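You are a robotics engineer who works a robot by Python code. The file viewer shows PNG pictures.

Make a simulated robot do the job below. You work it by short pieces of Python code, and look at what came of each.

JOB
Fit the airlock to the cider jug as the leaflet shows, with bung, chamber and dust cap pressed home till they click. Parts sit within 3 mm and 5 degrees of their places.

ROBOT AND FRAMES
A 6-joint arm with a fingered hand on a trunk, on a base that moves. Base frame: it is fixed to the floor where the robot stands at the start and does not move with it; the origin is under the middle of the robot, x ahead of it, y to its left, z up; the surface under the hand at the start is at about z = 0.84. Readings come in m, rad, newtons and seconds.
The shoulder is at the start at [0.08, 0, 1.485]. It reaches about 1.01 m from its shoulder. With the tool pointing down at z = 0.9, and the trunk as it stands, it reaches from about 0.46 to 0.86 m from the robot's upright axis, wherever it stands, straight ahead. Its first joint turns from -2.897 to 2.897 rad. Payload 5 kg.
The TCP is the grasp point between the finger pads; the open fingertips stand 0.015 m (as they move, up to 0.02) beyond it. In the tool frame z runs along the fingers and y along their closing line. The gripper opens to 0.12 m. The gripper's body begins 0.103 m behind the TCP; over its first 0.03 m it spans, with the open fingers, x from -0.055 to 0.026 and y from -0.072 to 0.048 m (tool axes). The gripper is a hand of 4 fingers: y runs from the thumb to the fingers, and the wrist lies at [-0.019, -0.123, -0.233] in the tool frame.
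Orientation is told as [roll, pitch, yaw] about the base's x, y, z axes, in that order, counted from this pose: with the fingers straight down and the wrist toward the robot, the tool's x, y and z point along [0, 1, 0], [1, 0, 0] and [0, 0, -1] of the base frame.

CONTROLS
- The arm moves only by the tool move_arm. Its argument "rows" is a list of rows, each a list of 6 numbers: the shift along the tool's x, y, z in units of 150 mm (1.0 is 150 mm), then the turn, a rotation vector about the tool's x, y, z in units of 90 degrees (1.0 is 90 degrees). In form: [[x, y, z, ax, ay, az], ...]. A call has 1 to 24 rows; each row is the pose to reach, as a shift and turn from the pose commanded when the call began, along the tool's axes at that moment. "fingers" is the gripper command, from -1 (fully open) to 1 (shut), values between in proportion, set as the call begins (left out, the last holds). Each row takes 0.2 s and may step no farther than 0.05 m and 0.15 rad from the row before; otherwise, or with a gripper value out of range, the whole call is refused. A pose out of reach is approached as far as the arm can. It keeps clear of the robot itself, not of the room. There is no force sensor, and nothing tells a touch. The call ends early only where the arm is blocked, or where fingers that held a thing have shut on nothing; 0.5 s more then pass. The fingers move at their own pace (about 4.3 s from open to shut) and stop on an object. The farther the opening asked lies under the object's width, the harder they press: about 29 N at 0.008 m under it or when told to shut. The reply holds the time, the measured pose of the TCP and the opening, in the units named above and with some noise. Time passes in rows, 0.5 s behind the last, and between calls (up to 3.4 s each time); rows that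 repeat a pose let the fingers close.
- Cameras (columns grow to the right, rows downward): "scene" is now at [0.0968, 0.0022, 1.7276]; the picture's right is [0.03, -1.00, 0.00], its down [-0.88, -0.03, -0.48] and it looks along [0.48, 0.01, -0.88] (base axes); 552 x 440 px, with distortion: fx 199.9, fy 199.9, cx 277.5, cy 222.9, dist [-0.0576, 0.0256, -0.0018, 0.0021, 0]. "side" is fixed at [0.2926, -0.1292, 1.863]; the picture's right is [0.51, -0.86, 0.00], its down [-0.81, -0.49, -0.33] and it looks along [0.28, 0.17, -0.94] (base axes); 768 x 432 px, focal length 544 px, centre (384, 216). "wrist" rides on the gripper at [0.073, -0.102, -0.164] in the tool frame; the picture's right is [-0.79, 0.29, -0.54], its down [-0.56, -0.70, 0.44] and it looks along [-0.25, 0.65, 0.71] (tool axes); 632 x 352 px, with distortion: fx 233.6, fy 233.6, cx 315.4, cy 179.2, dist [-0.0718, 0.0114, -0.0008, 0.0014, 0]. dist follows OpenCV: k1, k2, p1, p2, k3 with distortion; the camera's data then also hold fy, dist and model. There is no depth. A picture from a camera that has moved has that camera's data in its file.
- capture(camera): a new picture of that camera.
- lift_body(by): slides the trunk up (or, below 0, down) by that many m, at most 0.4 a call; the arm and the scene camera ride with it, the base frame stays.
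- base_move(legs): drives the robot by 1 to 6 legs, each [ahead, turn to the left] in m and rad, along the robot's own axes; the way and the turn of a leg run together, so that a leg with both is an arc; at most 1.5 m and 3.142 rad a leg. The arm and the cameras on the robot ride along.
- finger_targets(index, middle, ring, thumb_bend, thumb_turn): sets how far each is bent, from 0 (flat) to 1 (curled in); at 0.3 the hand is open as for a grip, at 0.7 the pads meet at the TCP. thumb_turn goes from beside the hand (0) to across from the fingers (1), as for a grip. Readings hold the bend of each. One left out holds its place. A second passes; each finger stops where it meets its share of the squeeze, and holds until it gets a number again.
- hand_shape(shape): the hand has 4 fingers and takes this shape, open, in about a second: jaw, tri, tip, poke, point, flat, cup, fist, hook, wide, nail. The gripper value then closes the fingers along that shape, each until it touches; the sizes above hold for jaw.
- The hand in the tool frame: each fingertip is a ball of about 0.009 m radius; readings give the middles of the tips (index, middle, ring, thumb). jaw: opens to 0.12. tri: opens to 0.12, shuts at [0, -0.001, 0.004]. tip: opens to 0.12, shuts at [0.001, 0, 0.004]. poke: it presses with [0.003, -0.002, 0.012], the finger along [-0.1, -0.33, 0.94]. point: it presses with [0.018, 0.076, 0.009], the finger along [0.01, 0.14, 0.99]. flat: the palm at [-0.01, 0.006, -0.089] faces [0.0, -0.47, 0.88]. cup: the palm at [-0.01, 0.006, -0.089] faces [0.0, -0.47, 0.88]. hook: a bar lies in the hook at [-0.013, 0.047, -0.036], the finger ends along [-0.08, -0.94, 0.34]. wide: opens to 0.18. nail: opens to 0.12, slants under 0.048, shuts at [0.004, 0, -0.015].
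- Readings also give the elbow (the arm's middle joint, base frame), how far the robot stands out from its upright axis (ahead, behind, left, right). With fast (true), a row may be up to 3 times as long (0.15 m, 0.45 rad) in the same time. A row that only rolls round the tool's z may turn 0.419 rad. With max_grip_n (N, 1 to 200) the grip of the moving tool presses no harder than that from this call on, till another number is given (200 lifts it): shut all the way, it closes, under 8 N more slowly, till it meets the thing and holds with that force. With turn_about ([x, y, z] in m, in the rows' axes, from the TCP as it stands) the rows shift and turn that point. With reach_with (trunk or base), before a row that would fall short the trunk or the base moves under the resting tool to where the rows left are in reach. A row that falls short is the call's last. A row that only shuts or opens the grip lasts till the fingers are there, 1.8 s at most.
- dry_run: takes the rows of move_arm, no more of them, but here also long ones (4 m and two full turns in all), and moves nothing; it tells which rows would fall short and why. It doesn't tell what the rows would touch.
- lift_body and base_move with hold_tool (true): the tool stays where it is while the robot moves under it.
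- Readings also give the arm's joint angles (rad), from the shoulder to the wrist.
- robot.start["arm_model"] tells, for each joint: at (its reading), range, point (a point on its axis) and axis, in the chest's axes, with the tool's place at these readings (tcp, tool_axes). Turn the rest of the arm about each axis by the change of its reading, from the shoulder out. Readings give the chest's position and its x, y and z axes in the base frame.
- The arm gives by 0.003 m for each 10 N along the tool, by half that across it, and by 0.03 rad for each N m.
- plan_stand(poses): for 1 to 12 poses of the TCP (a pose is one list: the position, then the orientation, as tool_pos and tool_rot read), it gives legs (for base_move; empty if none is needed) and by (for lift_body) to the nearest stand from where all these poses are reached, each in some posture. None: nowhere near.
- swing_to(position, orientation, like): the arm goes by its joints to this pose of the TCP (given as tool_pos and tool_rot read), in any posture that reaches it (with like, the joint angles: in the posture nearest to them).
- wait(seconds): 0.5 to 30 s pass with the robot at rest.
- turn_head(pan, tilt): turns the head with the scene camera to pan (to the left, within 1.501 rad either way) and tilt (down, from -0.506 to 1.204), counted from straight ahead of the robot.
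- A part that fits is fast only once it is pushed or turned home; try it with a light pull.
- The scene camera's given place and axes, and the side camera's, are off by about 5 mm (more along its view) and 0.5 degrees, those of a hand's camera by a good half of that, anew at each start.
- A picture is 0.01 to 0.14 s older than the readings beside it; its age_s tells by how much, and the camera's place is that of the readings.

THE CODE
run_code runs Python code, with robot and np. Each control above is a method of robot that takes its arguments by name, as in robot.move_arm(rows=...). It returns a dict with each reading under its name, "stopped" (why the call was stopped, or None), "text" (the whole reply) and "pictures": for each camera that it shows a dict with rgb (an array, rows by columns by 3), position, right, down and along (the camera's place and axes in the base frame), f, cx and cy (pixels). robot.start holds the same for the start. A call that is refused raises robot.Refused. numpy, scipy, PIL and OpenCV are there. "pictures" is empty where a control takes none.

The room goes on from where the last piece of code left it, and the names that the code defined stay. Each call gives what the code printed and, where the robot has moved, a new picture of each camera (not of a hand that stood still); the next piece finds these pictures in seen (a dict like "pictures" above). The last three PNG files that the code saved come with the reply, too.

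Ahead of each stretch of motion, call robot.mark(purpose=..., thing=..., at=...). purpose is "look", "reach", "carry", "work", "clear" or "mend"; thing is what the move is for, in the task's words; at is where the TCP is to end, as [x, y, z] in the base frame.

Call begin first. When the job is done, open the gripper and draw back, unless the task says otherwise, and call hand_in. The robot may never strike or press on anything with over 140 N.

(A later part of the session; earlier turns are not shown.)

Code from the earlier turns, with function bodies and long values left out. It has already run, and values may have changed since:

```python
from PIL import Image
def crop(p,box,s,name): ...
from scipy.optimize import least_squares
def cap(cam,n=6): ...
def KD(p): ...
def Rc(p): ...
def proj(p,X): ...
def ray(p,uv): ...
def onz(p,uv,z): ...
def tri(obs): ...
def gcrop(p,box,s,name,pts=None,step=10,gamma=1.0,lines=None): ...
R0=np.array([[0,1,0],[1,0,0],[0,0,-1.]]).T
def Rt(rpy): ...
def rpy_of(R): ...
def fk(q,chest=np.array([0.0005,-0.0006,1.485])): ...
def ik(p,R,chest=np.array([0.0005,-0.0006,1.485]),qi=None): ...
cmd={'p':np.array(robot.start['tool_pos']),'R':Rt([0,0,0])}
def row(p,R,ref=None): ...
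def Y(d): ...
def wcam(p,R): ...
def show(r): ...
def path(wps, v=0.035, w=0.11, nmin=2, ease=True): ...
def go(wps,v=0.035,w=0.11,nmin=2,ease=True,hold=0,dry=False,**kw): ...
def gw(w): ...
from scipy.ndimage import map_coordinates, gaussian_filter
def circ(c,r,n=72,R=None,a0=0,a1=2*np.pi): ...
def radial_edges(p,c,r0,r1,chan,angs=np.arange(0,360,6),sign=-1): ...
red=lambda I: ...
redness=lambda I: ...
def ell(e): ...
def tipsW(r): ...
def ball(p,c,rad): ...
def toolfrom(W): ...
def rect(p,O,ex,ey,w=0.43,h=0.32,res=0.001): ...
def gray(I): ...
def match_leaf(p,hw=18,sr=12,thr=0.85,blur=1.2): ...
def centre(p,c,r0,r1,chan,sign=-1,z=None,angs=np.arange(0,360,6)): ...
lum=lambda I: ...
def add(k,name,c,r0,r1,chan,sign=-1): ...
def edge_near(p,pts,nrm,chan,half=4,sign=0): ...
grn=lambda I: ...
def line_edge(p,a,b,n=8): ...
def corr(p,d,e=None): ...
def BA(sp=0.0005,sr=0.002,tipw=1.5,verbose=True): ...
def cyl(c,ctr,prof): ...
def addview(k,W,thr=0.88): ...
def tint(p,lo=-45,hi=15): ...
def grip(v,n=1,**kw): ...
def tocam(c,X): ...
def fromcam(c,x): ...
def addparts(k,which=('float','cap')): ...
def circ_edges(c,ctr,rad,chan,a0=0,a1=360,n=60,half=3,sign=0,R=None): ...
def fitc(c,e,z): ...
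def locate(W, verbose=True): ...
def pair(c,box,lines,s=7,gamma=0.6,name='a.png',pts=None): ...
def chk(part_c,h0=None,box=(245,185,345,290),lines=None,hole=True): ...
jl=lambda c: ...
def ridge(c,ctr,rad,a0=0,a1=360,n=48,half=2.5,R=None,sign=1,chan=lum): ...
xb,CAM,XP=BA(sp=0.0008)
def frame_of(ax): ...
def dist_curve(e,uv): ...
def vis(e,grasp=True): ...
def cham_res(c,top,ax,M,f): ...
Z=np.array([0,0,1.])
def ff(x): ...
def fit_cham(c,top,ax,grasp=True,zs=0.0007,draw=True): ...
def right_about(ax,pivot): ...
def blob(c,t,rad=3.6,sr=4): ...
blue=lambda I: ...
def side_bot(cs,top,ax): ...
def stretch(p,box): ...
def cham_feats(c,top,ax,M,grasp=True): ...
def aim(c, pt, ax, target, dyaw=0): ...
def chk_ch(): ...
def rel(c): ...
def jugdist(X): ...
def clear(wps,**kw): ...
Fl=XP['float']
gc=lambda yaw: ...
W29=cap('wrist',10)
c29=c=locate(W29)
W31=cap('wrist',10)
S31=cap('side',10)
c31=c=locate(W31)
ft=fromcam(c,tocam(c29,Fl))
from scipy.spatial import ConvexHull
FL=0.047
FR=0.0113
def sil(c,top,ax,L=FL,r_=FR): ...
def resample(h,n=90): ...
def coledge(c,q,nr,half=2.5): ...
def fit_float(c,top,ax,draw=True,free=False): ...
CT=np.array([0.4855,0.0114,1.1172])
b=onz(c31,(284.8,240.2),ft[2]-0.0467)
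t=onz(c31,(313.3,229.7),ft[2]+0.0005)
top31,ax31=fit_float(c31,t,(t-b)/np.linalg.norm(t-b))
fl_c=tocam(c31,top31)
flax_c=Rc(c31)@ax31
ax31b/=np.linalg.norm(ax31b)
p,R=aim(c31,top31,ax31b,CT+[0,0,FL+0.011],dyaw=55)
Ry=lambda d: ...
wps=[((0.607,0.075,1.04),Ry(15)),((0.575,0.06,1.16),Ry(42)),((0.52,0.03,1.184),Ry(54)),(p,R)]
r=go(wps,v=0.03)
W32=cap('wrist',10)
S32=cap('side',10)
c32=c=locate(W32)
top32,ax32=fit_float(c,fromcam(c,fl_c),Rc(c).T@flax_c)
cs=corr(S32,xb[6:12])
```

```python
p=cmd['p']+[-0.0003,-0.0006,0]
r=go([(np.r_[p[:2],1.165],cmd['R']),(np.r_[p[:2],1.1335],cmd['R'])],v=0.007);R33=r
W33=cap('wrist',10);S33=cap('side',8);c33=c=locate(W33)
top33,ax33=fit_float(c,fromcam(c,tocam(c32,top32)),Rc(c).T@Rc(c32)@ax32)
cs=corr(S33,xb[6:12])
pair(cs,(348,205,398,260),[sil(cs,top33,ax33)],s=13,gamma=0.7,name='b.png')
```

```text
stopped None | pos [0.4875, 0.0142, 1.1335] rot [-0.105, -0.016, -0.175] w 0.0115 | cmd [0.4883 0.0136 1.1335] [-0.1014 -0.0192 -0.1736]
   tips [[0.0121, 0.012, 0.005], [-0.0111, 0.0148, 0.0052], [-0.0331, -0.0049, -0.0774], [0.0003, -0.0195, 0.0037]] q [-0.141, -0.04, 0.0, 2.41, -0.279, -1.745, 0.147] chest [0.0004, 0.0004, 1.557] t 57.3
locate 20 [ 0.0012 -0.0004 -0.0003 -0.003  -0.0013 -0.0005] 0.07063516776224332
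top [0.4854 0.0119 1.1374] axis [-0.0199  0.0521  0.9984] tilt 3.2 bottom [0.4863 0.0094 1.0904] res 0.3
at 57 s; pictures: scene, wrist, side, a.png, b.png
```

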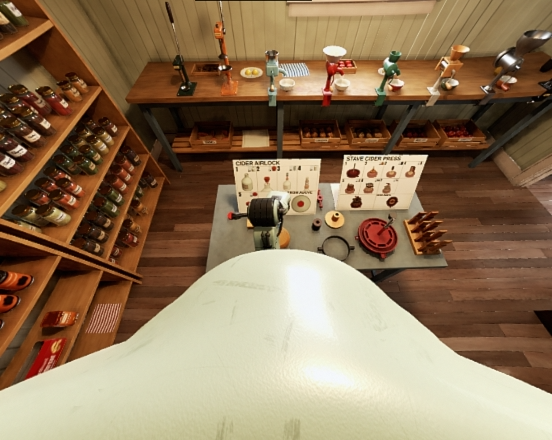

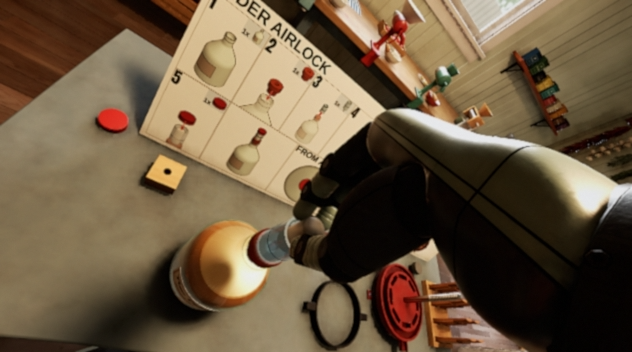

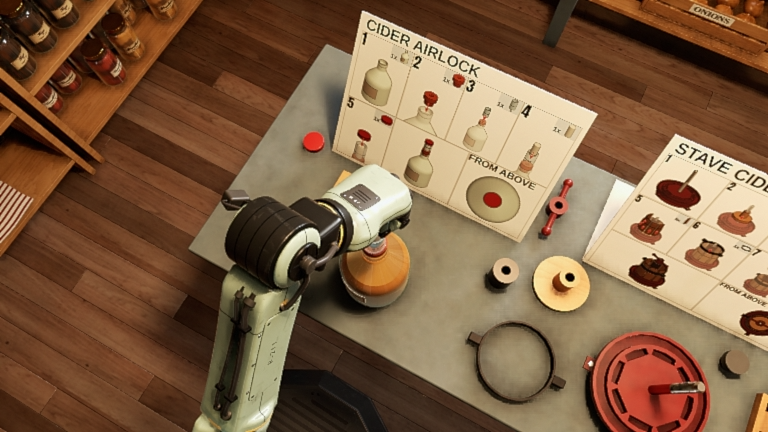

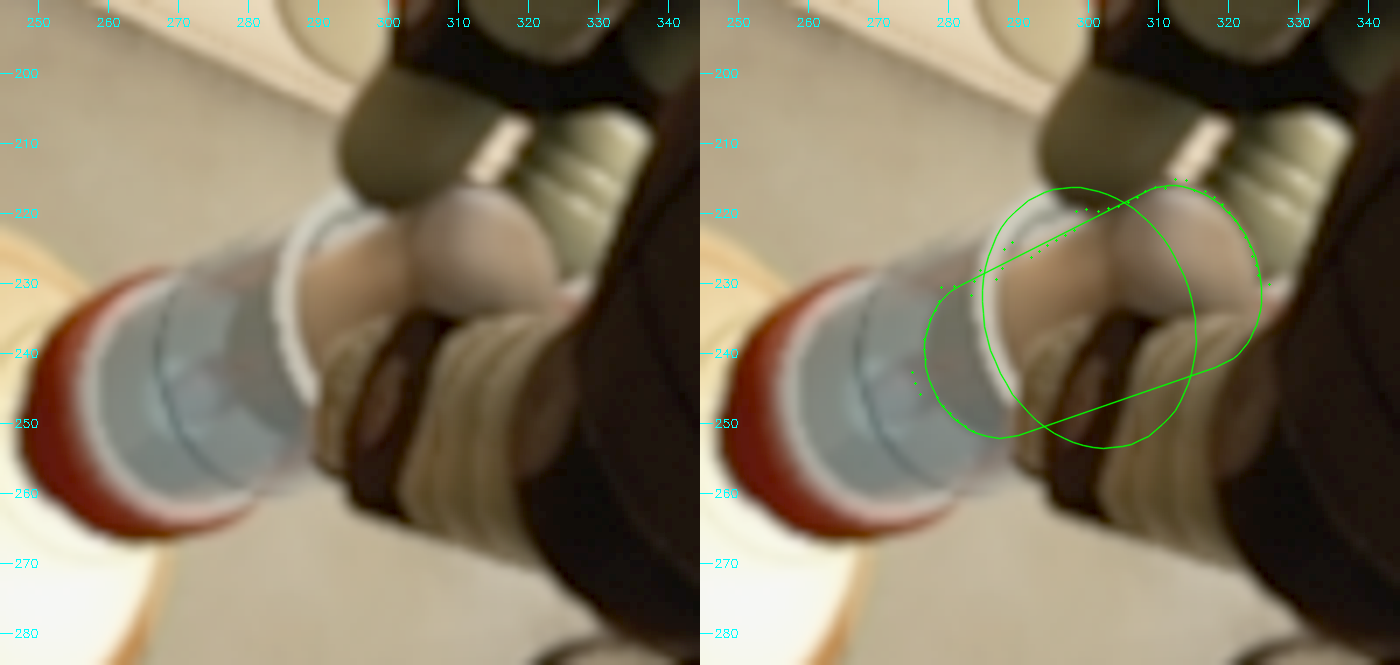

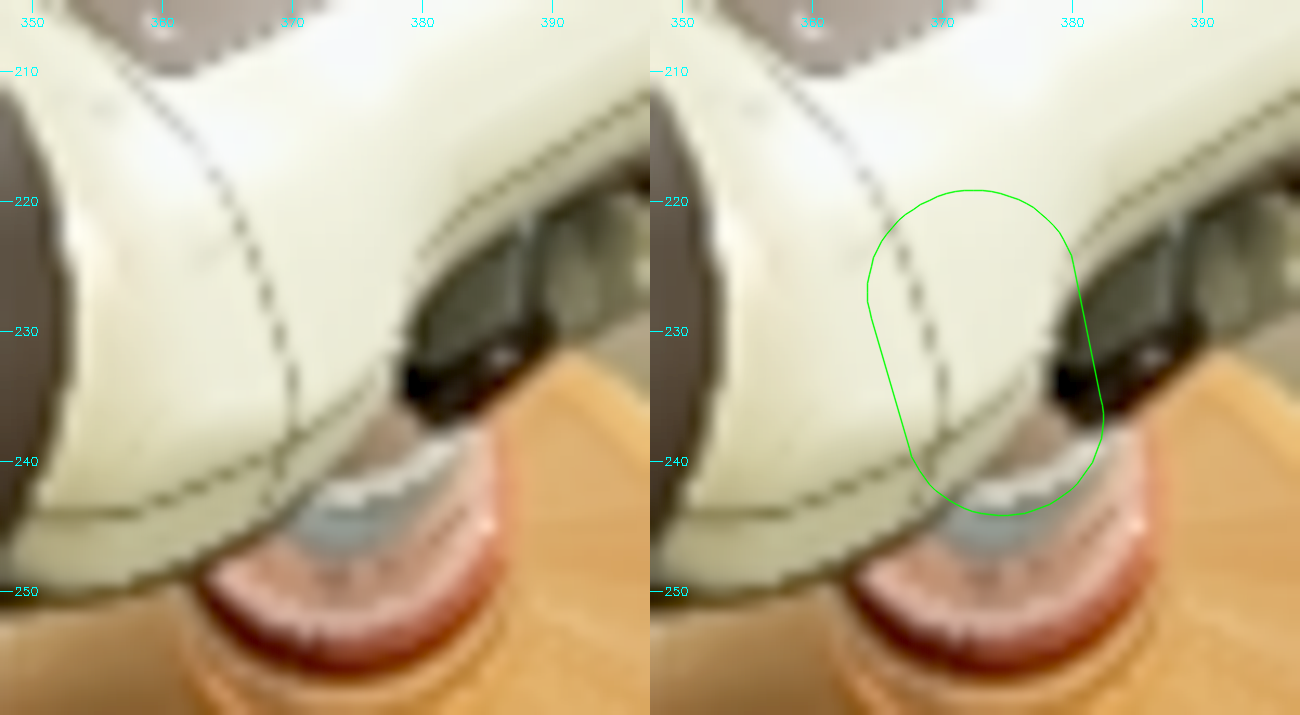

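```python
robot.mark(purpose='clear',thing='float',at=[0.495,0.02,1.155])
r=grip(gw(0.036));R34=r
W34=cap('wrist',10);c34=c=locate(W34)
pair(c,(245,190,345,285),cyl(c,CT,[(0.017,CT[2]),(0.0113,CT[2]-0.0065),(0.0113,CT[2]-0.0535)]),s=7,gamma=0.7)
```

```text
stopped None | pos [0.4875, 0.0142, 1.1337] rot [-0.105, -0.016, -0.175] w 0.0359 | cmd [0.4883 0.0136 1.1335] [-0.1014 -0.0192 -0.1736]
   tips [[0.0112, 0.0271, 0.0046], [-0.0107, 0.0273, 0.0048], [-0.0326, -0.0081, -0.0656], [0.0006, -0.0288, 0.004]] q [-0.141, -0.04, 0.0, 2.41, -0.279, -1.745, 0.147] chest [0.0005, 0.0004, 1.557] t 58.8
locate 20 [ 0.001  -0.0005 -0.0006 -0.0027 -0.0013 -0.0004] 0.07844695788367458
at 59 s; pictures: scene, wrist, side, a.png
```

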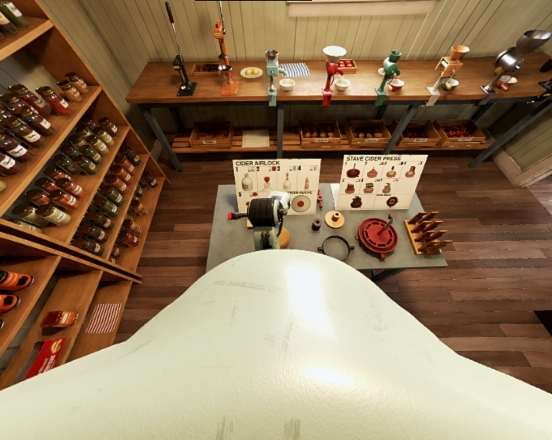

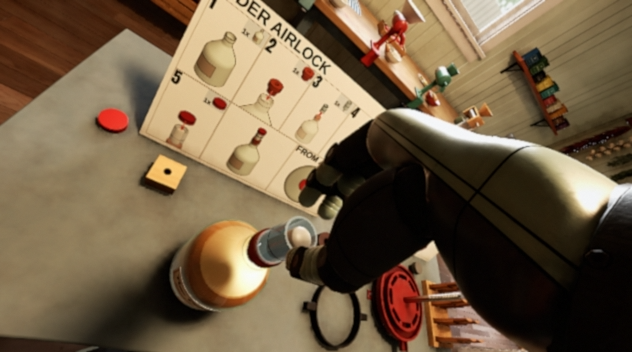

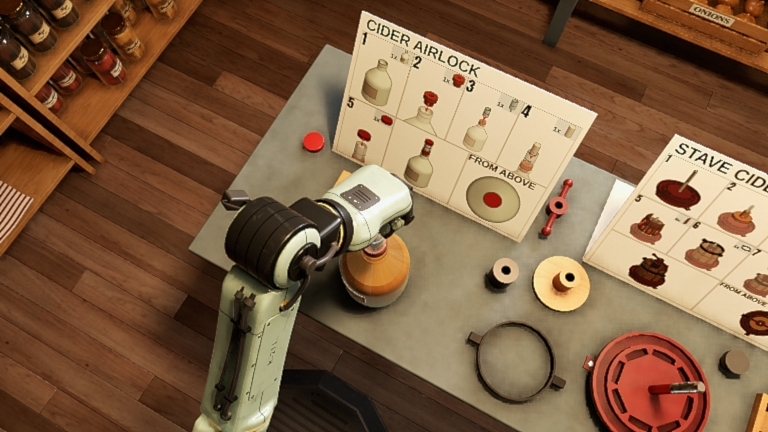

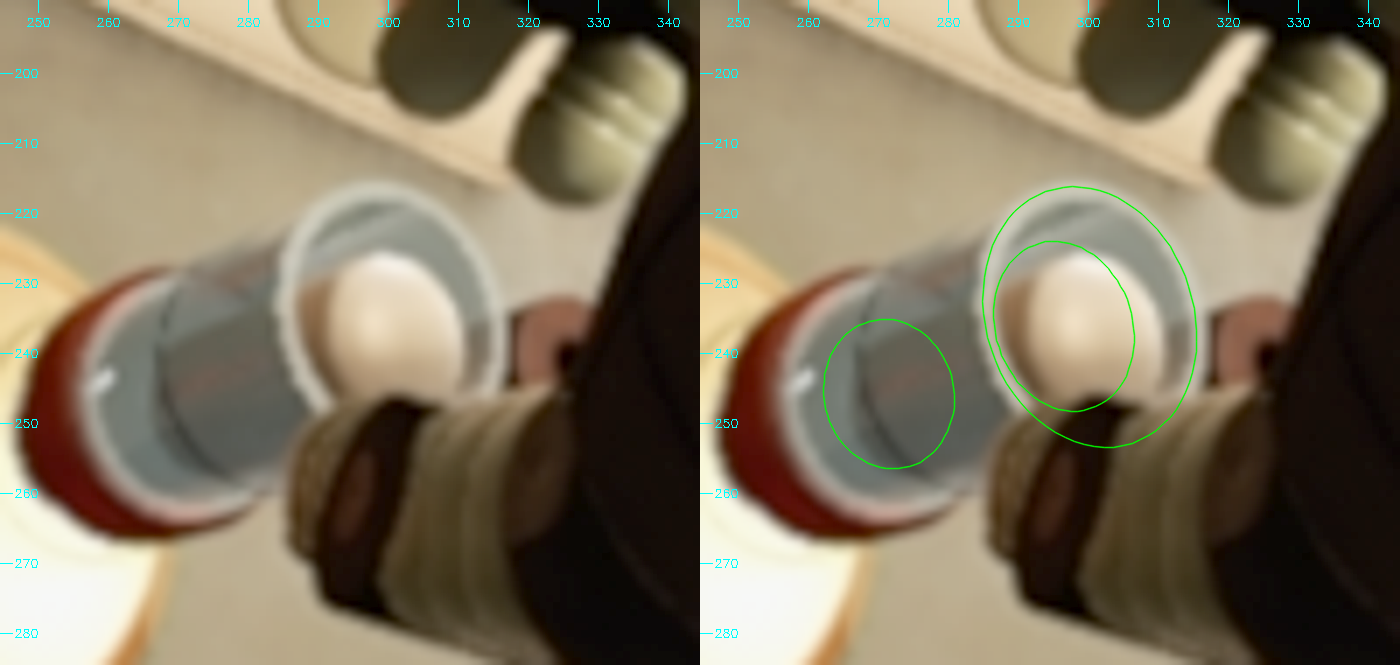

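```python
W34=cap('wrist',20);c34=c=locate(W34);S34=cap('side',16)
def meas_in(c,occ=True,t0=None,draw=True):
    er=ridge(c,CT,0.0169,chan=blue,n=72)
    if occ: er=er[er[:,1]<243]
    x,m=fitc(c,er,CT[2]);print('rim',x,m)
    zf=CT[2]-0.0065
    t=onz(c,t0,zf)
    for _ in range(2):
        e,st=circ_edges(c,t,0.0113,red,n=72,half=2.2,sign=-1)
        if occ: e=e[e[:,1]<243]
        y,m=fitc(c,e,zf);t=np.r_[y[:2],zf]
    for dz in(0.0085,0.0065,0.0045,0.0025,0):
        y,m=fitc(c,e,CT[2]-dz);print('depth',dz,'offset mm',(y[:2]-x[:2])*1000,np.linalg.norm(y[:2]-x[:2])*1000,'r',y[2])
    return x,t,np.r_[er,e]
x,t,e=meas_in(c,t0=(301.2,237.8))
box=(250,205,325,275)
Image.fromarray(np.hstack([gcrop(stretch(c,box),box,10,'a.png',gamma=0.7),gcrop(c,box,10,'a.png',pts=e,lines=[sil(c,t,Z)],gamma=0.7)])).save('a.png')
cs=corr(S34,xb[6:12])
pair(cs,(355,220,395,262),[sil(cs,t,Z)],s=16,gamma=0.7,name='b.png')
gcrop(W29,(55,150,185,285),8,'c.png',gamma=1.2)
```

```text
locate 20 [ 0.001  -0.0005 -0.0006 -0.0027 -0.0013 -0.0004] 0.07786626706781072
rim [0.4853 0.0108 0.0169] 7.868887705752767e-05
depth 0.0085 offset mm [ 1.6247 -5.8914] 6.11134484119085 r 0.011258811537333609
depth 0.0065 offset mm [ 0.6694 -4.6358] 4.683920348271813 r 0.011132914457187306
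depth 0.0045 offset mm [-0.2858 -3.3803] 3.392312927142501 r 0.011007017287982207
depth 0.0025 offset mm [-1.2411 -2.1247] 2.4606021974108416 r 0.010881120009015671
depth 0 offset mm [-2.4352 -0.5552] 2.4976946874971766 r 0.01072374822917227
at 59 s; pictures: a.png, b.png, c.png
```

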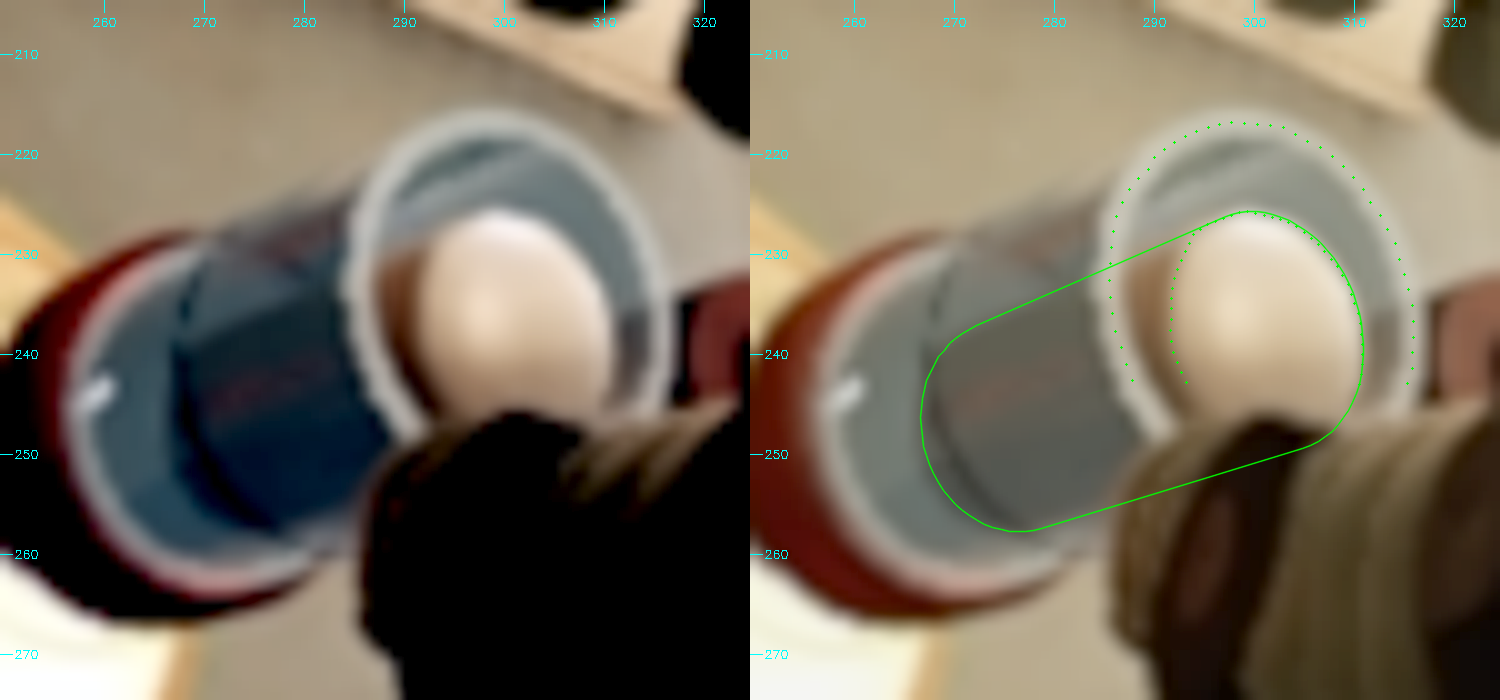

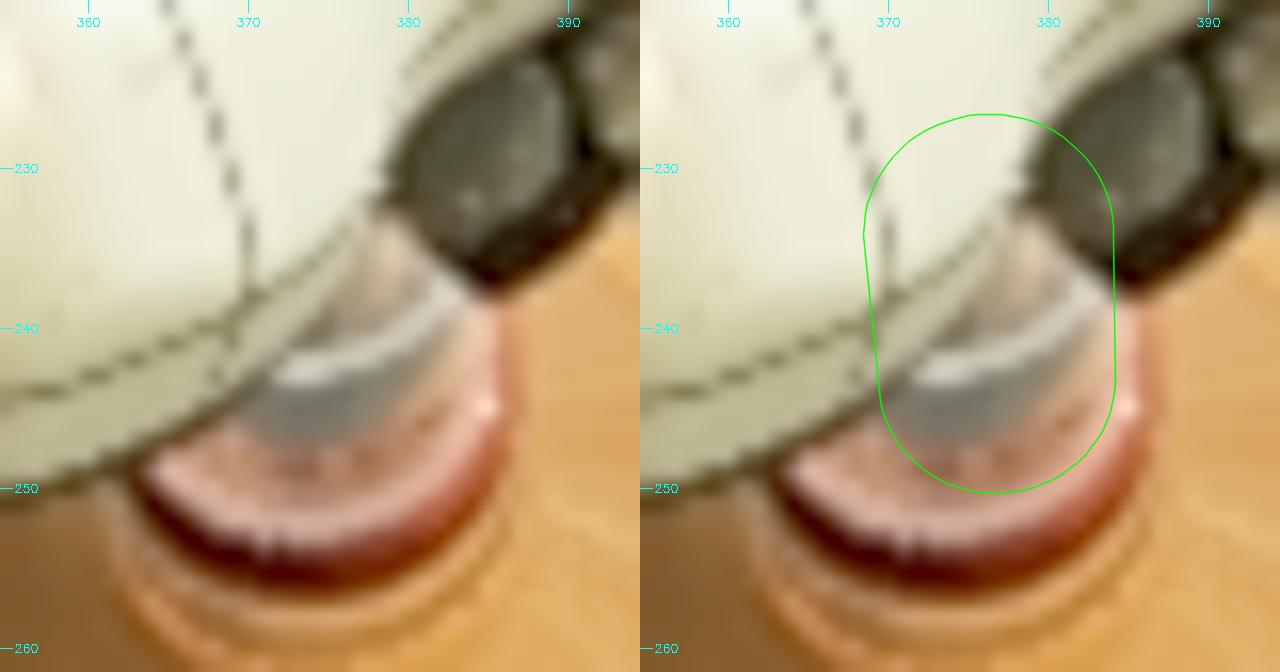

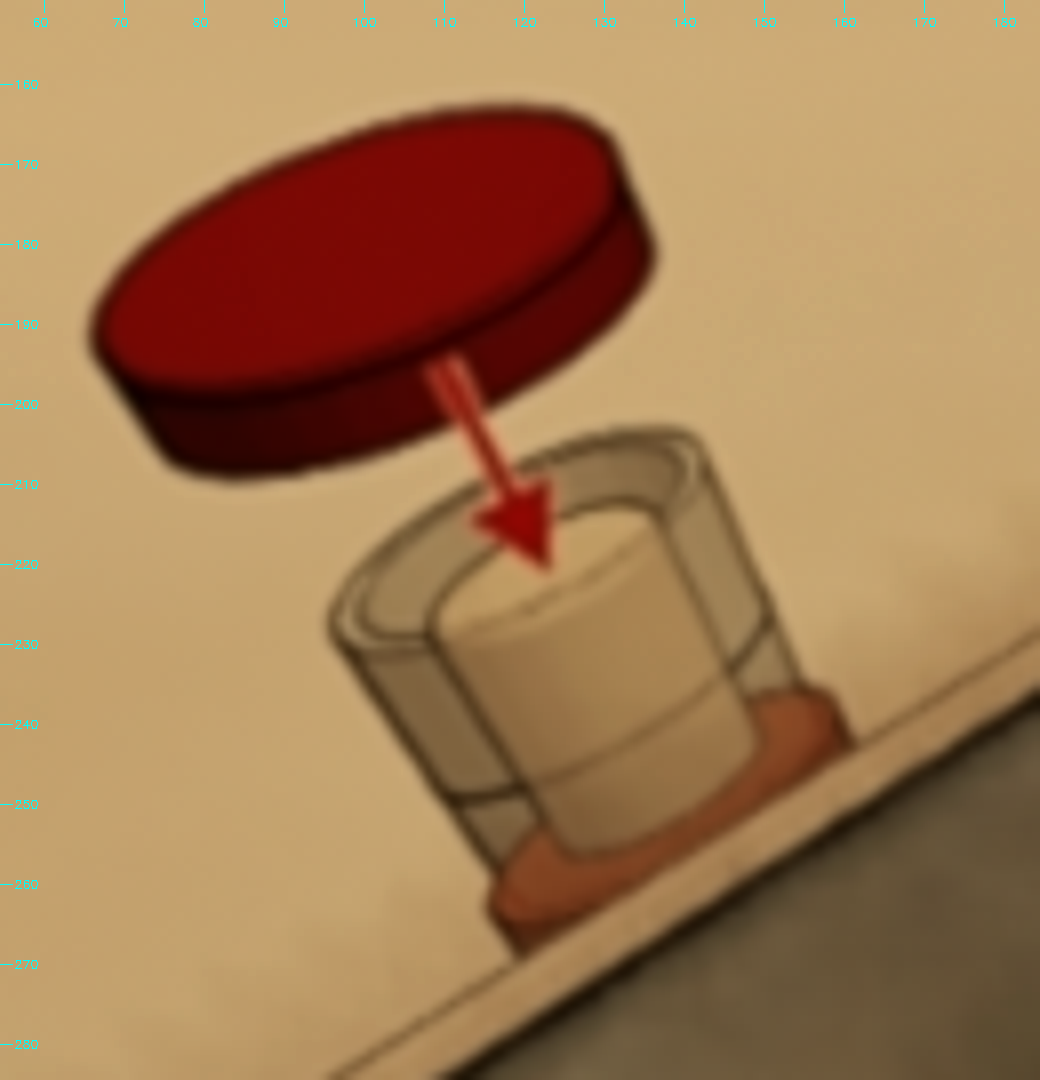

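```python
robot.mark(purpose='clear',thing='float',at=[0.51,0.045,1.16])
r=go([((0.492,0.018,1.15),Rt([-0.06,0,-0.17])),((0.51,0.045,1.16),Y(-8))],v=0.02);R35=r
S35=cap('side',24);W35=cap('wrist',10);cs35=cs=corr(S35,xb[6:12])
x,t,e=meas_in(cs,False,t0=proj(cs,[0.4855,0.0075,1.112])[0])
pair(cs,(355,213,395,262),None,s=17,gamma=1.3,name='b.png',pts=e)
```

```text
stopped None | pos [0.5112, 0.0466, 1.1588] rot [-0.003, -0.001, -0.142] w 0.0361 | cmd [0.51  0.045 1.16 ] [ 0.      0.     -0.1396]
   tips [[0.0112, 0.0271, 0.0046], [-0.0107, 0.0273, 0.0048], [-0.0326, -0.0081, -0.0656], [0.0002, -0.0277, 0.004]] q [-0.147, 0.063, 0.0, 2.396, -0.182, -1.829, 0.183] chest [0.0007, 0.0007, 1.557] t 60.0
rim [0.4858 0.012  0.0165] 0.0003105995123941392
depth 0.0085 offset mm [ 0.6762 -4.7772] 4.824848861162458 r 0.011614117232883728
depth 0.0065 offset mm [ 0.1607 -5.1319] 5.1344326758869245 r 0.011583260795567055
depth 0.0045 offset mm [-0.3548 -5.4866] 5.498056961722315 r 0.011552404973903798
depth 0.0025 offset mm [-0.8702 -5.8413] 5.9057508559156995 r 0.01152154934497685
depth 0 offset mm [-1.5146 -6.2846] 6.464567668755386 r 0.011482980357759022
at 60 s; pictures: scene, wrist, side, b.png
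```

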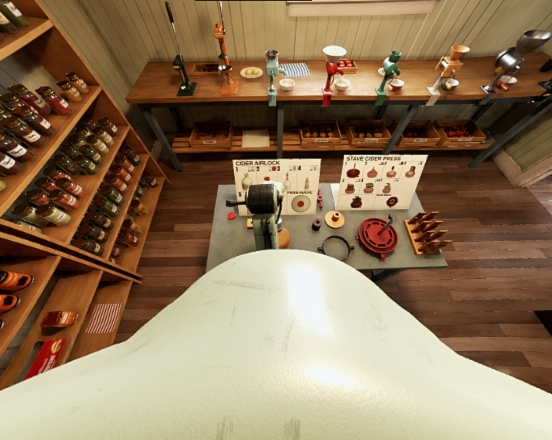

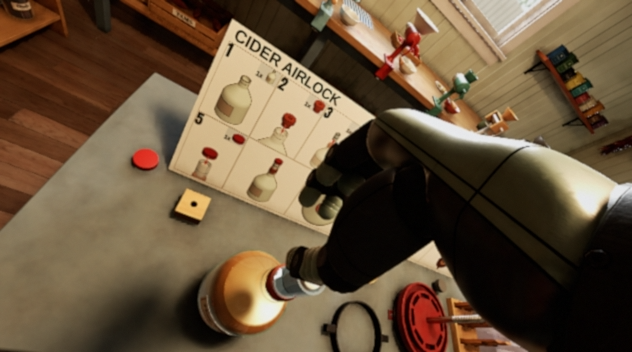

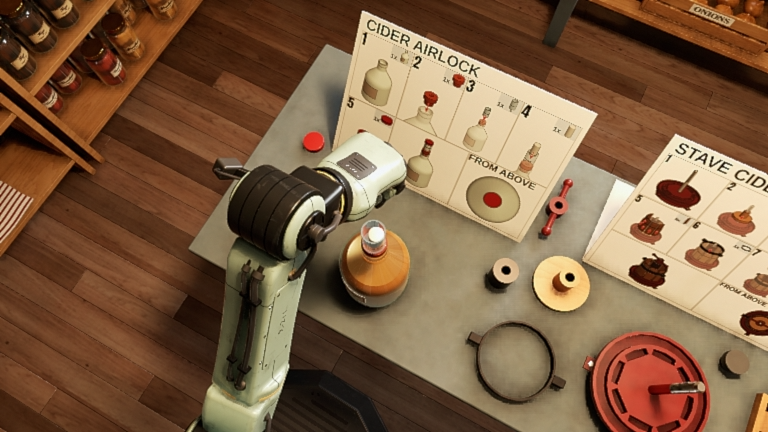

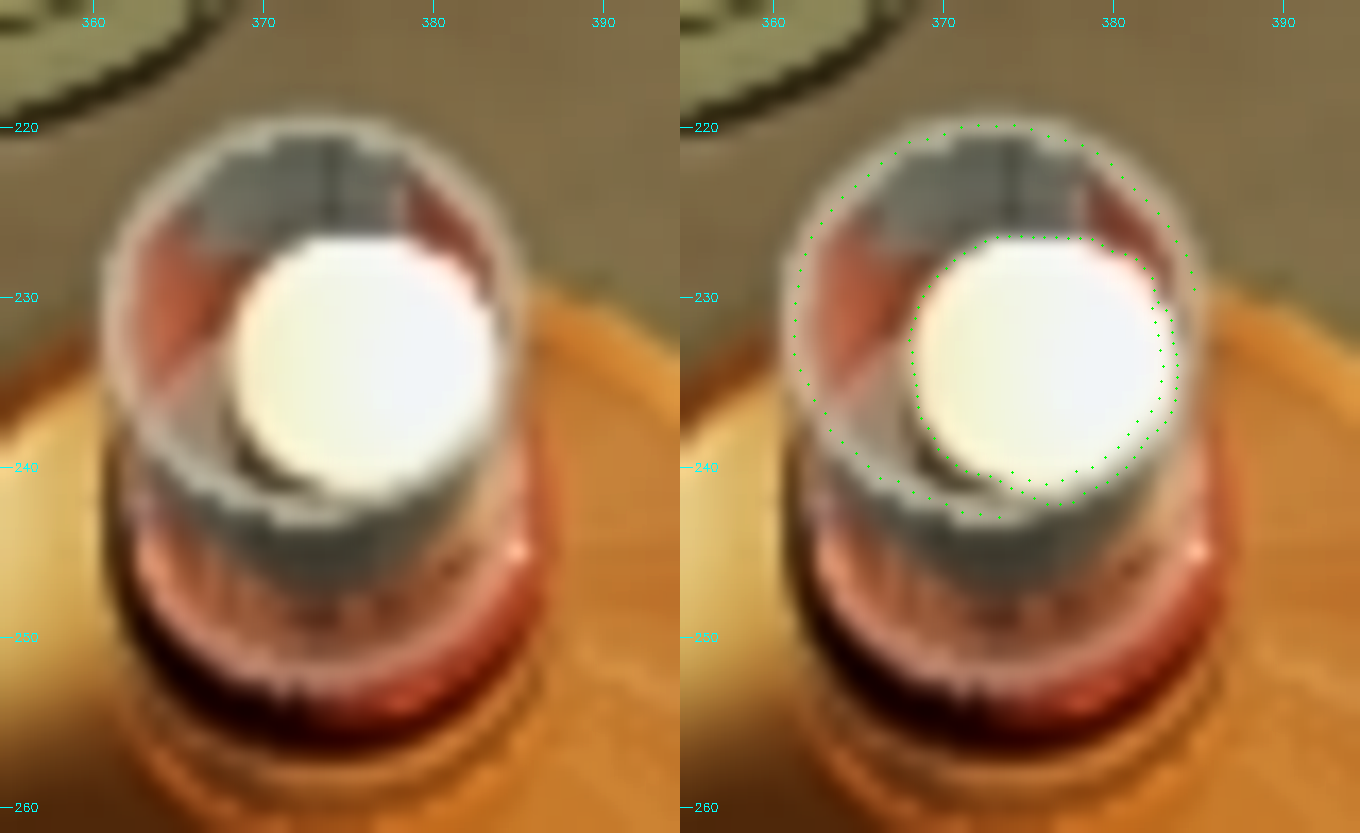

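```python
robot.mark(purpose='mend',thing='float',at=[0.487,0.005,1.123])
r=robot.hand_shape(shape='poke');print(r['text']);R36=r
W36=cap('wrist',10);c36=c=locate(W36)
# tool frame as the corrected camera sees it
cn=corr(wcam([0,0,0],R0),xb[:6])
def tool2cam(x): return tocam(cn,R0@np.array(x))
tips_c=[tool2cam(t) for t in r['fingertips']]
pair(c,(250,170,370,310),[ball(c,fromcam(c,t),0.008) for t in tips_c],s=6,gamma=0.6)
print([fromcam(c,t) for t in tips_c])
```

```text
clock: 61.6
tool_pos: [0.5107, 0.0462, 1.159]
tool_rot: [-0.003, -0.003, -0.14]
gripper_width: 0.0001
shape: poke
bend: [0.65, 0.9, 0.92, 1.0, 0.94]
fingertips: [[0.0017, 0.0087, 0.0059], [-0.0122, -0.0043, -0.05], [-0.0332, -0.0087, -0.0587], [0.0128, -0.0008, -0.0439]]
joint angles: [-0.145, 0.061, 0.0, 2.398, -0.18, -1.827, 0.183]
elbow: [0.1446, 0.0085, 1.1537]
trunk travel left (down, up): [-0.836, 0.004]
robot x, y, heading: [0.0004, -0.0007, -0.001]
stands out: [0.563, 0.296, 0.338, 0.338]
chest position: [0.0003, 0.0004, 1.557]
chest axes: [[1.0, 0.0, 0.0001], [0.0, 1.0, 0.0], [-0.0001, 0.0, 1.0]]
head pan, tilt: [0.03, 1.072]
locate 19 [-0.     -0.0002  0.0004 -0.0016 -0.0023 -0.0014] 0.07561642556622537
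[array([0.5175, 0.0454, 1.1543]), array([0.5024, 0.0338, 1.2102]), array([0.495 , 0.0137, 1.219 ]), array([0.5095, 0.058 , 1.204 ])]
at 62 s; pictures: scene, wrist, side, a.png
```

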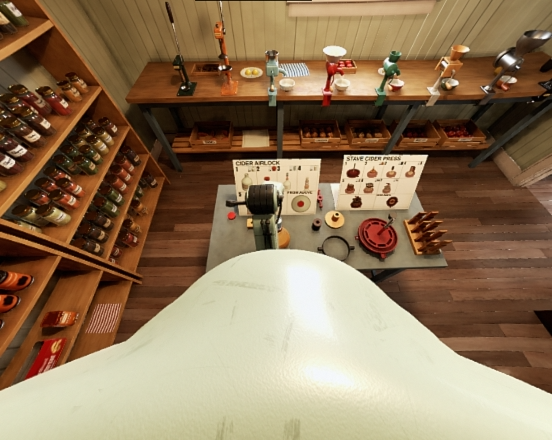

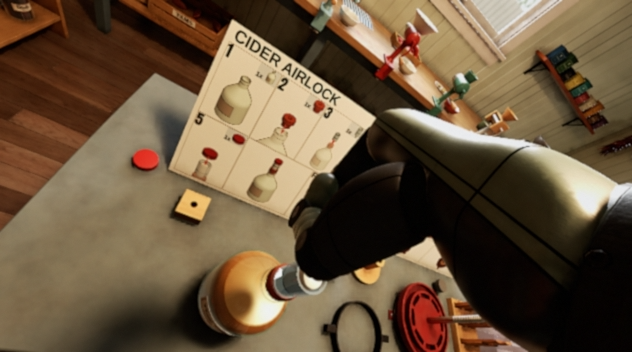

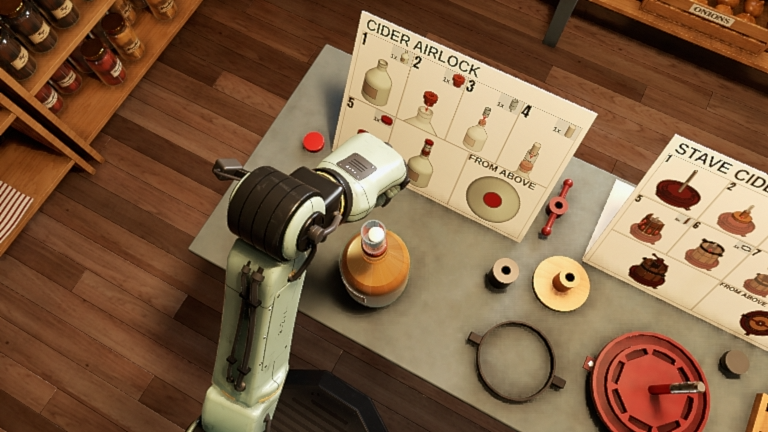

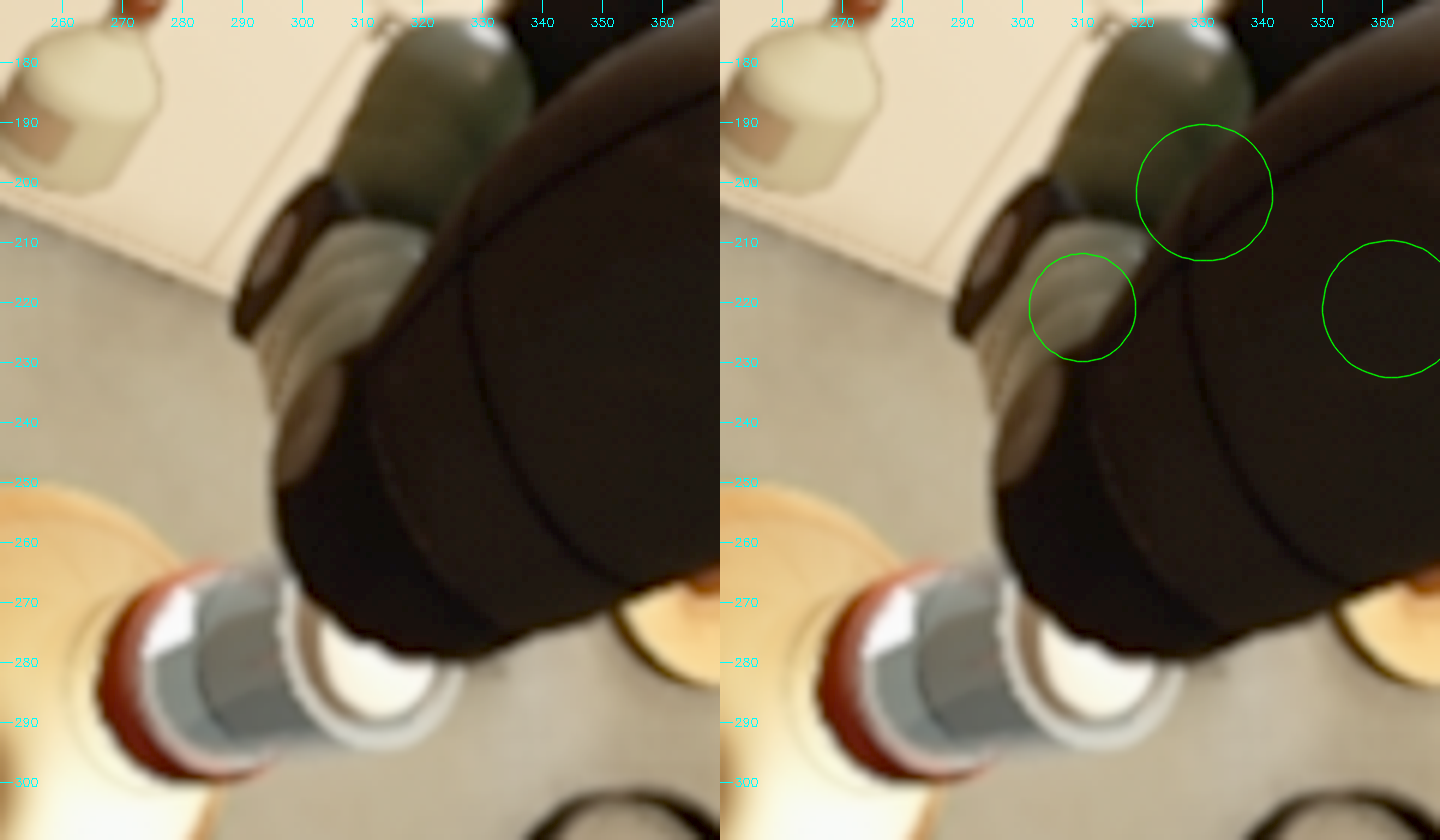

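```python
r=robot.finger_targets(thumb_bend=0.38);show(r);print(r['bend'])
tip_c=tool2cam(r['fingertips'][0])
Ft=np.r_[CT[:2]+[0.0005,-0.0046],CT[2]-0.0065]
c=locate(cap('wrist',4))
p,R=aim(c,fromcam(c,tip_c),Z,Ft+[0,0,0.008+0.016],dyaw=18)
r=go([(p+[0.003,0.006,0.01],R),(p,R)],v=0.02);R37=r
W37=cap('wrist',10);c37=c=locate(W37);tip_c=tool2cam(r['fingertips'][0]);print(fromcam(c,tip_c),Ft)
pair(c,(245,185,345,285),[ball(c,fromcam(c,tip_c),0.008),sil(c,Ft,Z)]+cyl(c,CT,[(0.017,CT[2])]),s=7,gamma=0.6)
```

```text
stopped None | pos [0.5109, 0.0462, 1.1589] rot [-0.001, -0.001, -0.142] w 0.026 | cmd [0.51  0.045 1.16 ] [ 0.      0.     -0.1396]
   tips [[0.0027, 0.0059, 0.0049], [-0.0123, -0.0038, -0.0542], [-0.0329, -0.0089, -0.0652], [0.008, -0.008, -0.0326]] q [-0.145, 0.061, 0.0, 2.398, -0.18, -1.827, 0.183] chest [0.0004, 0.0004, 1.557] t 62.9
[0.69, 0.93, 0.95, 1.0, 0.99]
locate 19 [-0.     -0.0003  0.0004 -0.0015 -0.0026 -0.0013] 0.07724080125983265
stopped None | pos [0.4816, 0.0051, 1.1393] rot [-0.003, 0.002, 0.174] w 0.0173 | cmd [0.4817 0.0036 1.1395] [0.     0.     0.1745]
   tips [[0.0027, 0.0059, 0.0049], [-0.0123, -0.0038, -0.0542], [-0.0329, -0.0089, -0.0652], [0.0118, -0.0152, -0.0169]] q [0.124, -0.028, 0.0, 2.426, 0.18, -1.773, -0.206] chest [0.0003, 0.0005, 1.557] t 64.4
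locate 17 [ 0.0001  0.0002  0.0001  0.0005 -0.0031  0.0015] 0.07020270974875226
[0.4861 0.0062 1.1343] [0.486  0.0068 1.1107]
at 64 s; pictures: scene, wrist, side, a.png
```

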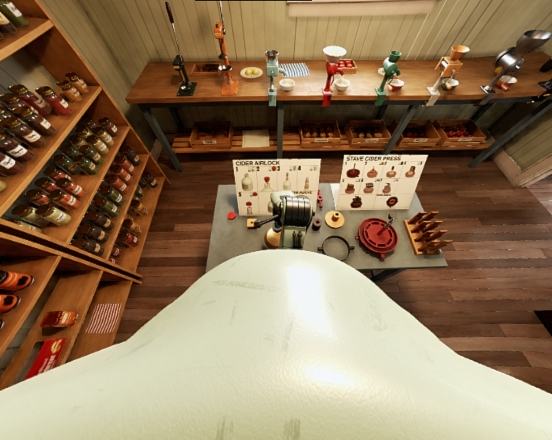

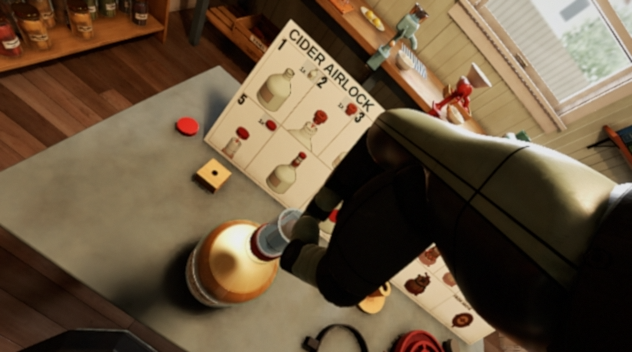

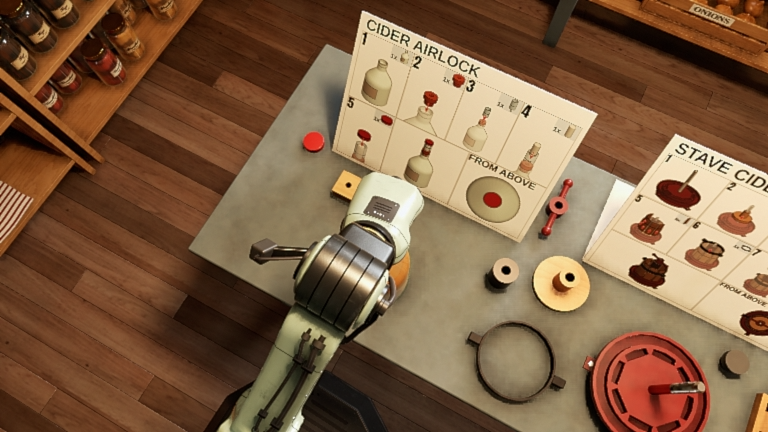

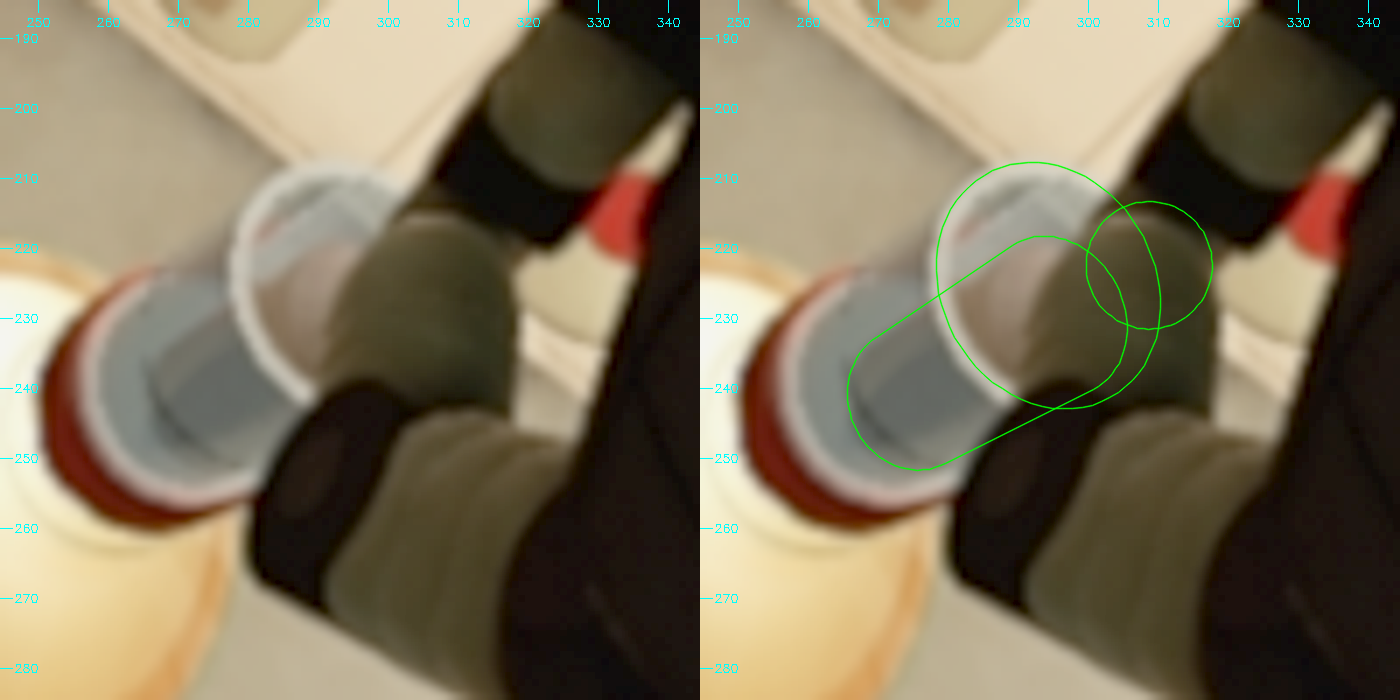

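```python
r=robot.wait(seconds=2.0);show(r);print(r['bend']);R38=r
W38=cap('wrist',12);c38=c=locate(W38);tip_c=tool2cam(r['fingertips'][0]);print(fromcam(c,tip_c),Ft)
pair(c,(245,185,345,285),[ball(c,fromcam(c,tip_c),0.008),sil(c,Ft,Z)]+cyl(c,CT,[(0.017,CT[2])]),s=7,gamma=0.6)
```

```text
stopped None | pos [0.4818, 0.0052, 1.1394] rot [-0.003, 0.002, 0.172] w 0.0187 | cmd [0.4817 0.0036 1.1395] [0.     0.     0.1745]
   tips [[0.0027, 0.0059, 0.0049], [-0.0123, -0.0038, -0.0542], [-0.0329, -0.0089, -0.0652], [0.0039, -0.0271, -0.0009]] q [0.124, -0.028, 0.0, 2.426, 0.178, -1.773, -0.204] chest [0.0004, 0.0004, 1.557] t 66.4
[0.69, 0.93, 0.95, 0.55, 0.99]
locate 17 [ 0.      0.0002  0.0002  0.0003 -0.0033  0.0019] 0.0728765767980861
[0.4862 0.0063 1.1346] [0.486  0.0068 1.1107]
at 66 s; pictures: scene, wrist, side, a.png
```

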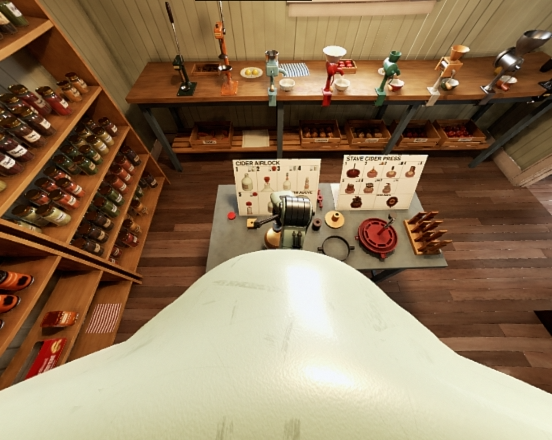

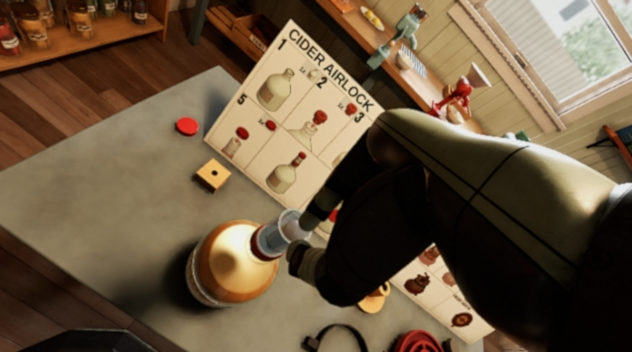

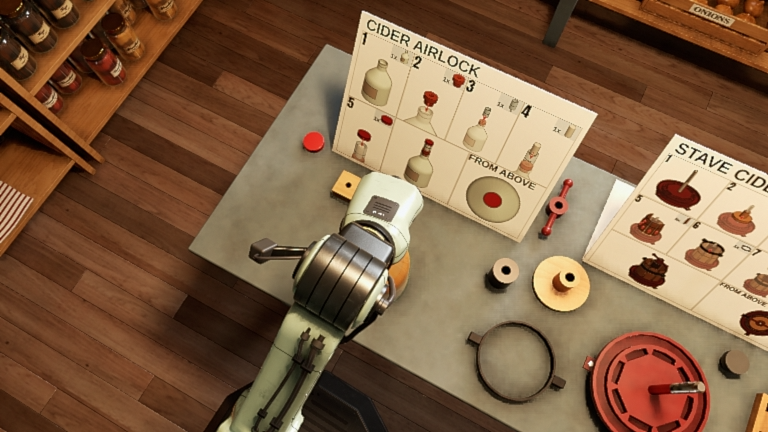

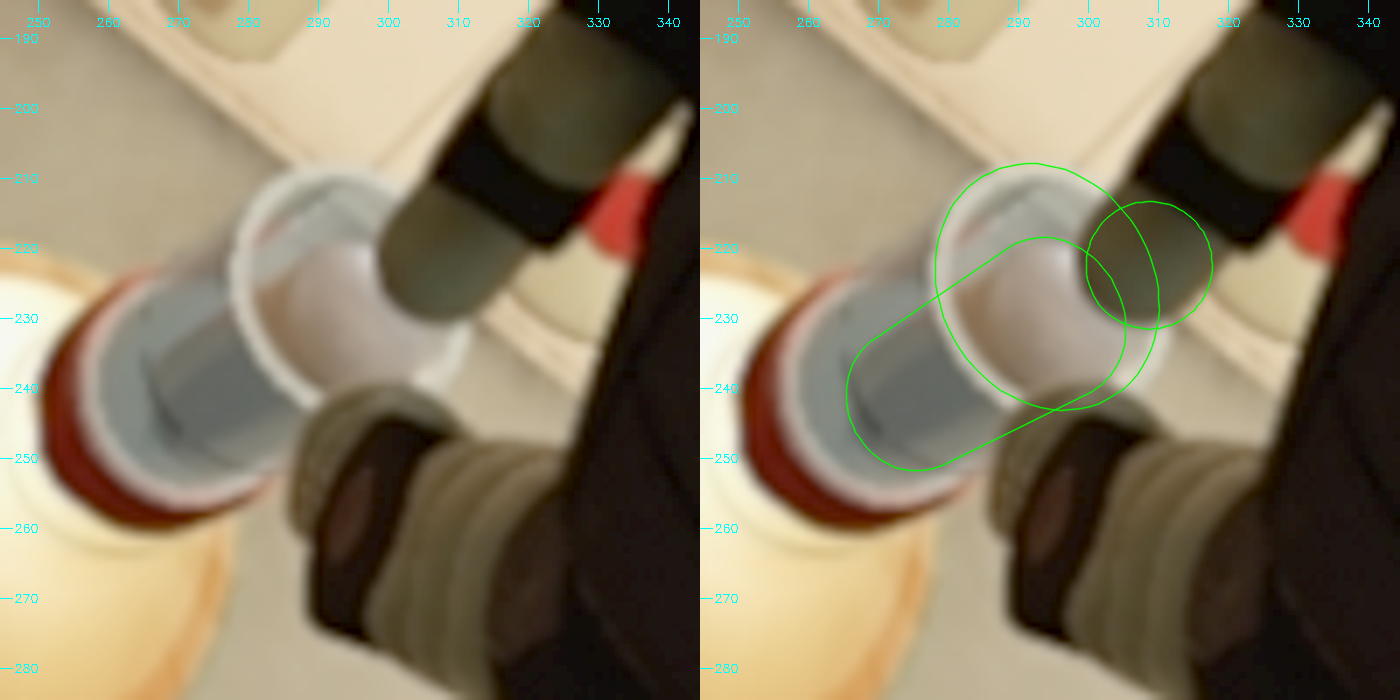

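```python
tip_c=tocam(c38,onz(c38,(306.9,222.4),1.134));print(fromcam(c38,tip_c))
def chk_f(name='a.png',top=None,ax=Z):
    W=cap('wrist',16);c=locate(W,False)
    er=ridge(c,CT,0.0169,chan=blue,n=72);tp=proj(c,fromcam(c,tip_c))[0];er=er[(er[:,0]<tp[0]-6)|(er[:,1]>tp[1]+8)]
    Q=np.array([onz(c,x,CT[2]) for x in er])[:,:2]
    s=least_squares(lambda x:np.linalg.norm(Q-x,axis=1)-0.0169,CT[:2],loss='cauchy',f_scale=0.0003)
    print('rim offset mm',(s.x-CT[:2])*1000);c['position']=c['position']-np.r_[s.x-CT[:2],0]
    t=fromcam(c,tip_c);print('tip rel mm',(t-CT)*1000,'tip z - cmd z',(t[2]-cmd['p'][2])*1000)
    box=(255,195,330,260);F0=CT-[0,0,0.0065]
    a=gcrop(c,box,10,name,gamma=0.6);b=gcrop(stretch(c,box),box,10,name,gamma=0.5,lines=[sil(c,Ft if top is None else top,ax)],pts=resample(sil(c,F0,Z),60)[0])
    Image.fromarray(np.hstack([a,b])).save(name);return c
print('free',(fromcam(c38,tip_c)[2]-cmd['p'][2])*1000)
p=cmd['p']+[0.0003,-0.0013,0]
r=go([(p+[0,0,-0.006],cmd['R']),(p+[0,0,-0.0175],cmd['R'])],v=0.003)
c39=chk_f()
```

```text
[0.4853 0.0075 1.134 ]
free -5.500626174679724
stopped None | pos [0.4816, 0.0021, 1.127] rot [-0.002, -0.006, 0.172] w 0.0322 | cmd [0.482  0.0023 1.122 ] [0.     0.     0.1745]
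   tips [[0.0026, 0.0038, 0.0052], [-0.0123, -0.0038, -0.0542], [-0.0329, -0.0089, -0.0652], [0.0018, -0.0431, 0.003]] q [0.131, -0.054, 0.0, 2.4, 0.183, -1.714, -0.22] chest [-0.0012, -0.0004, 1.5575] t 68.5
rim offset mm [ 0.3968 -0.6185]
tip rel mm [ 1.216  -4.62    4.4013] tip z - cmd z -0.3993467927638772
at 69 s; pictures: scene, wrist, side, a.png
```

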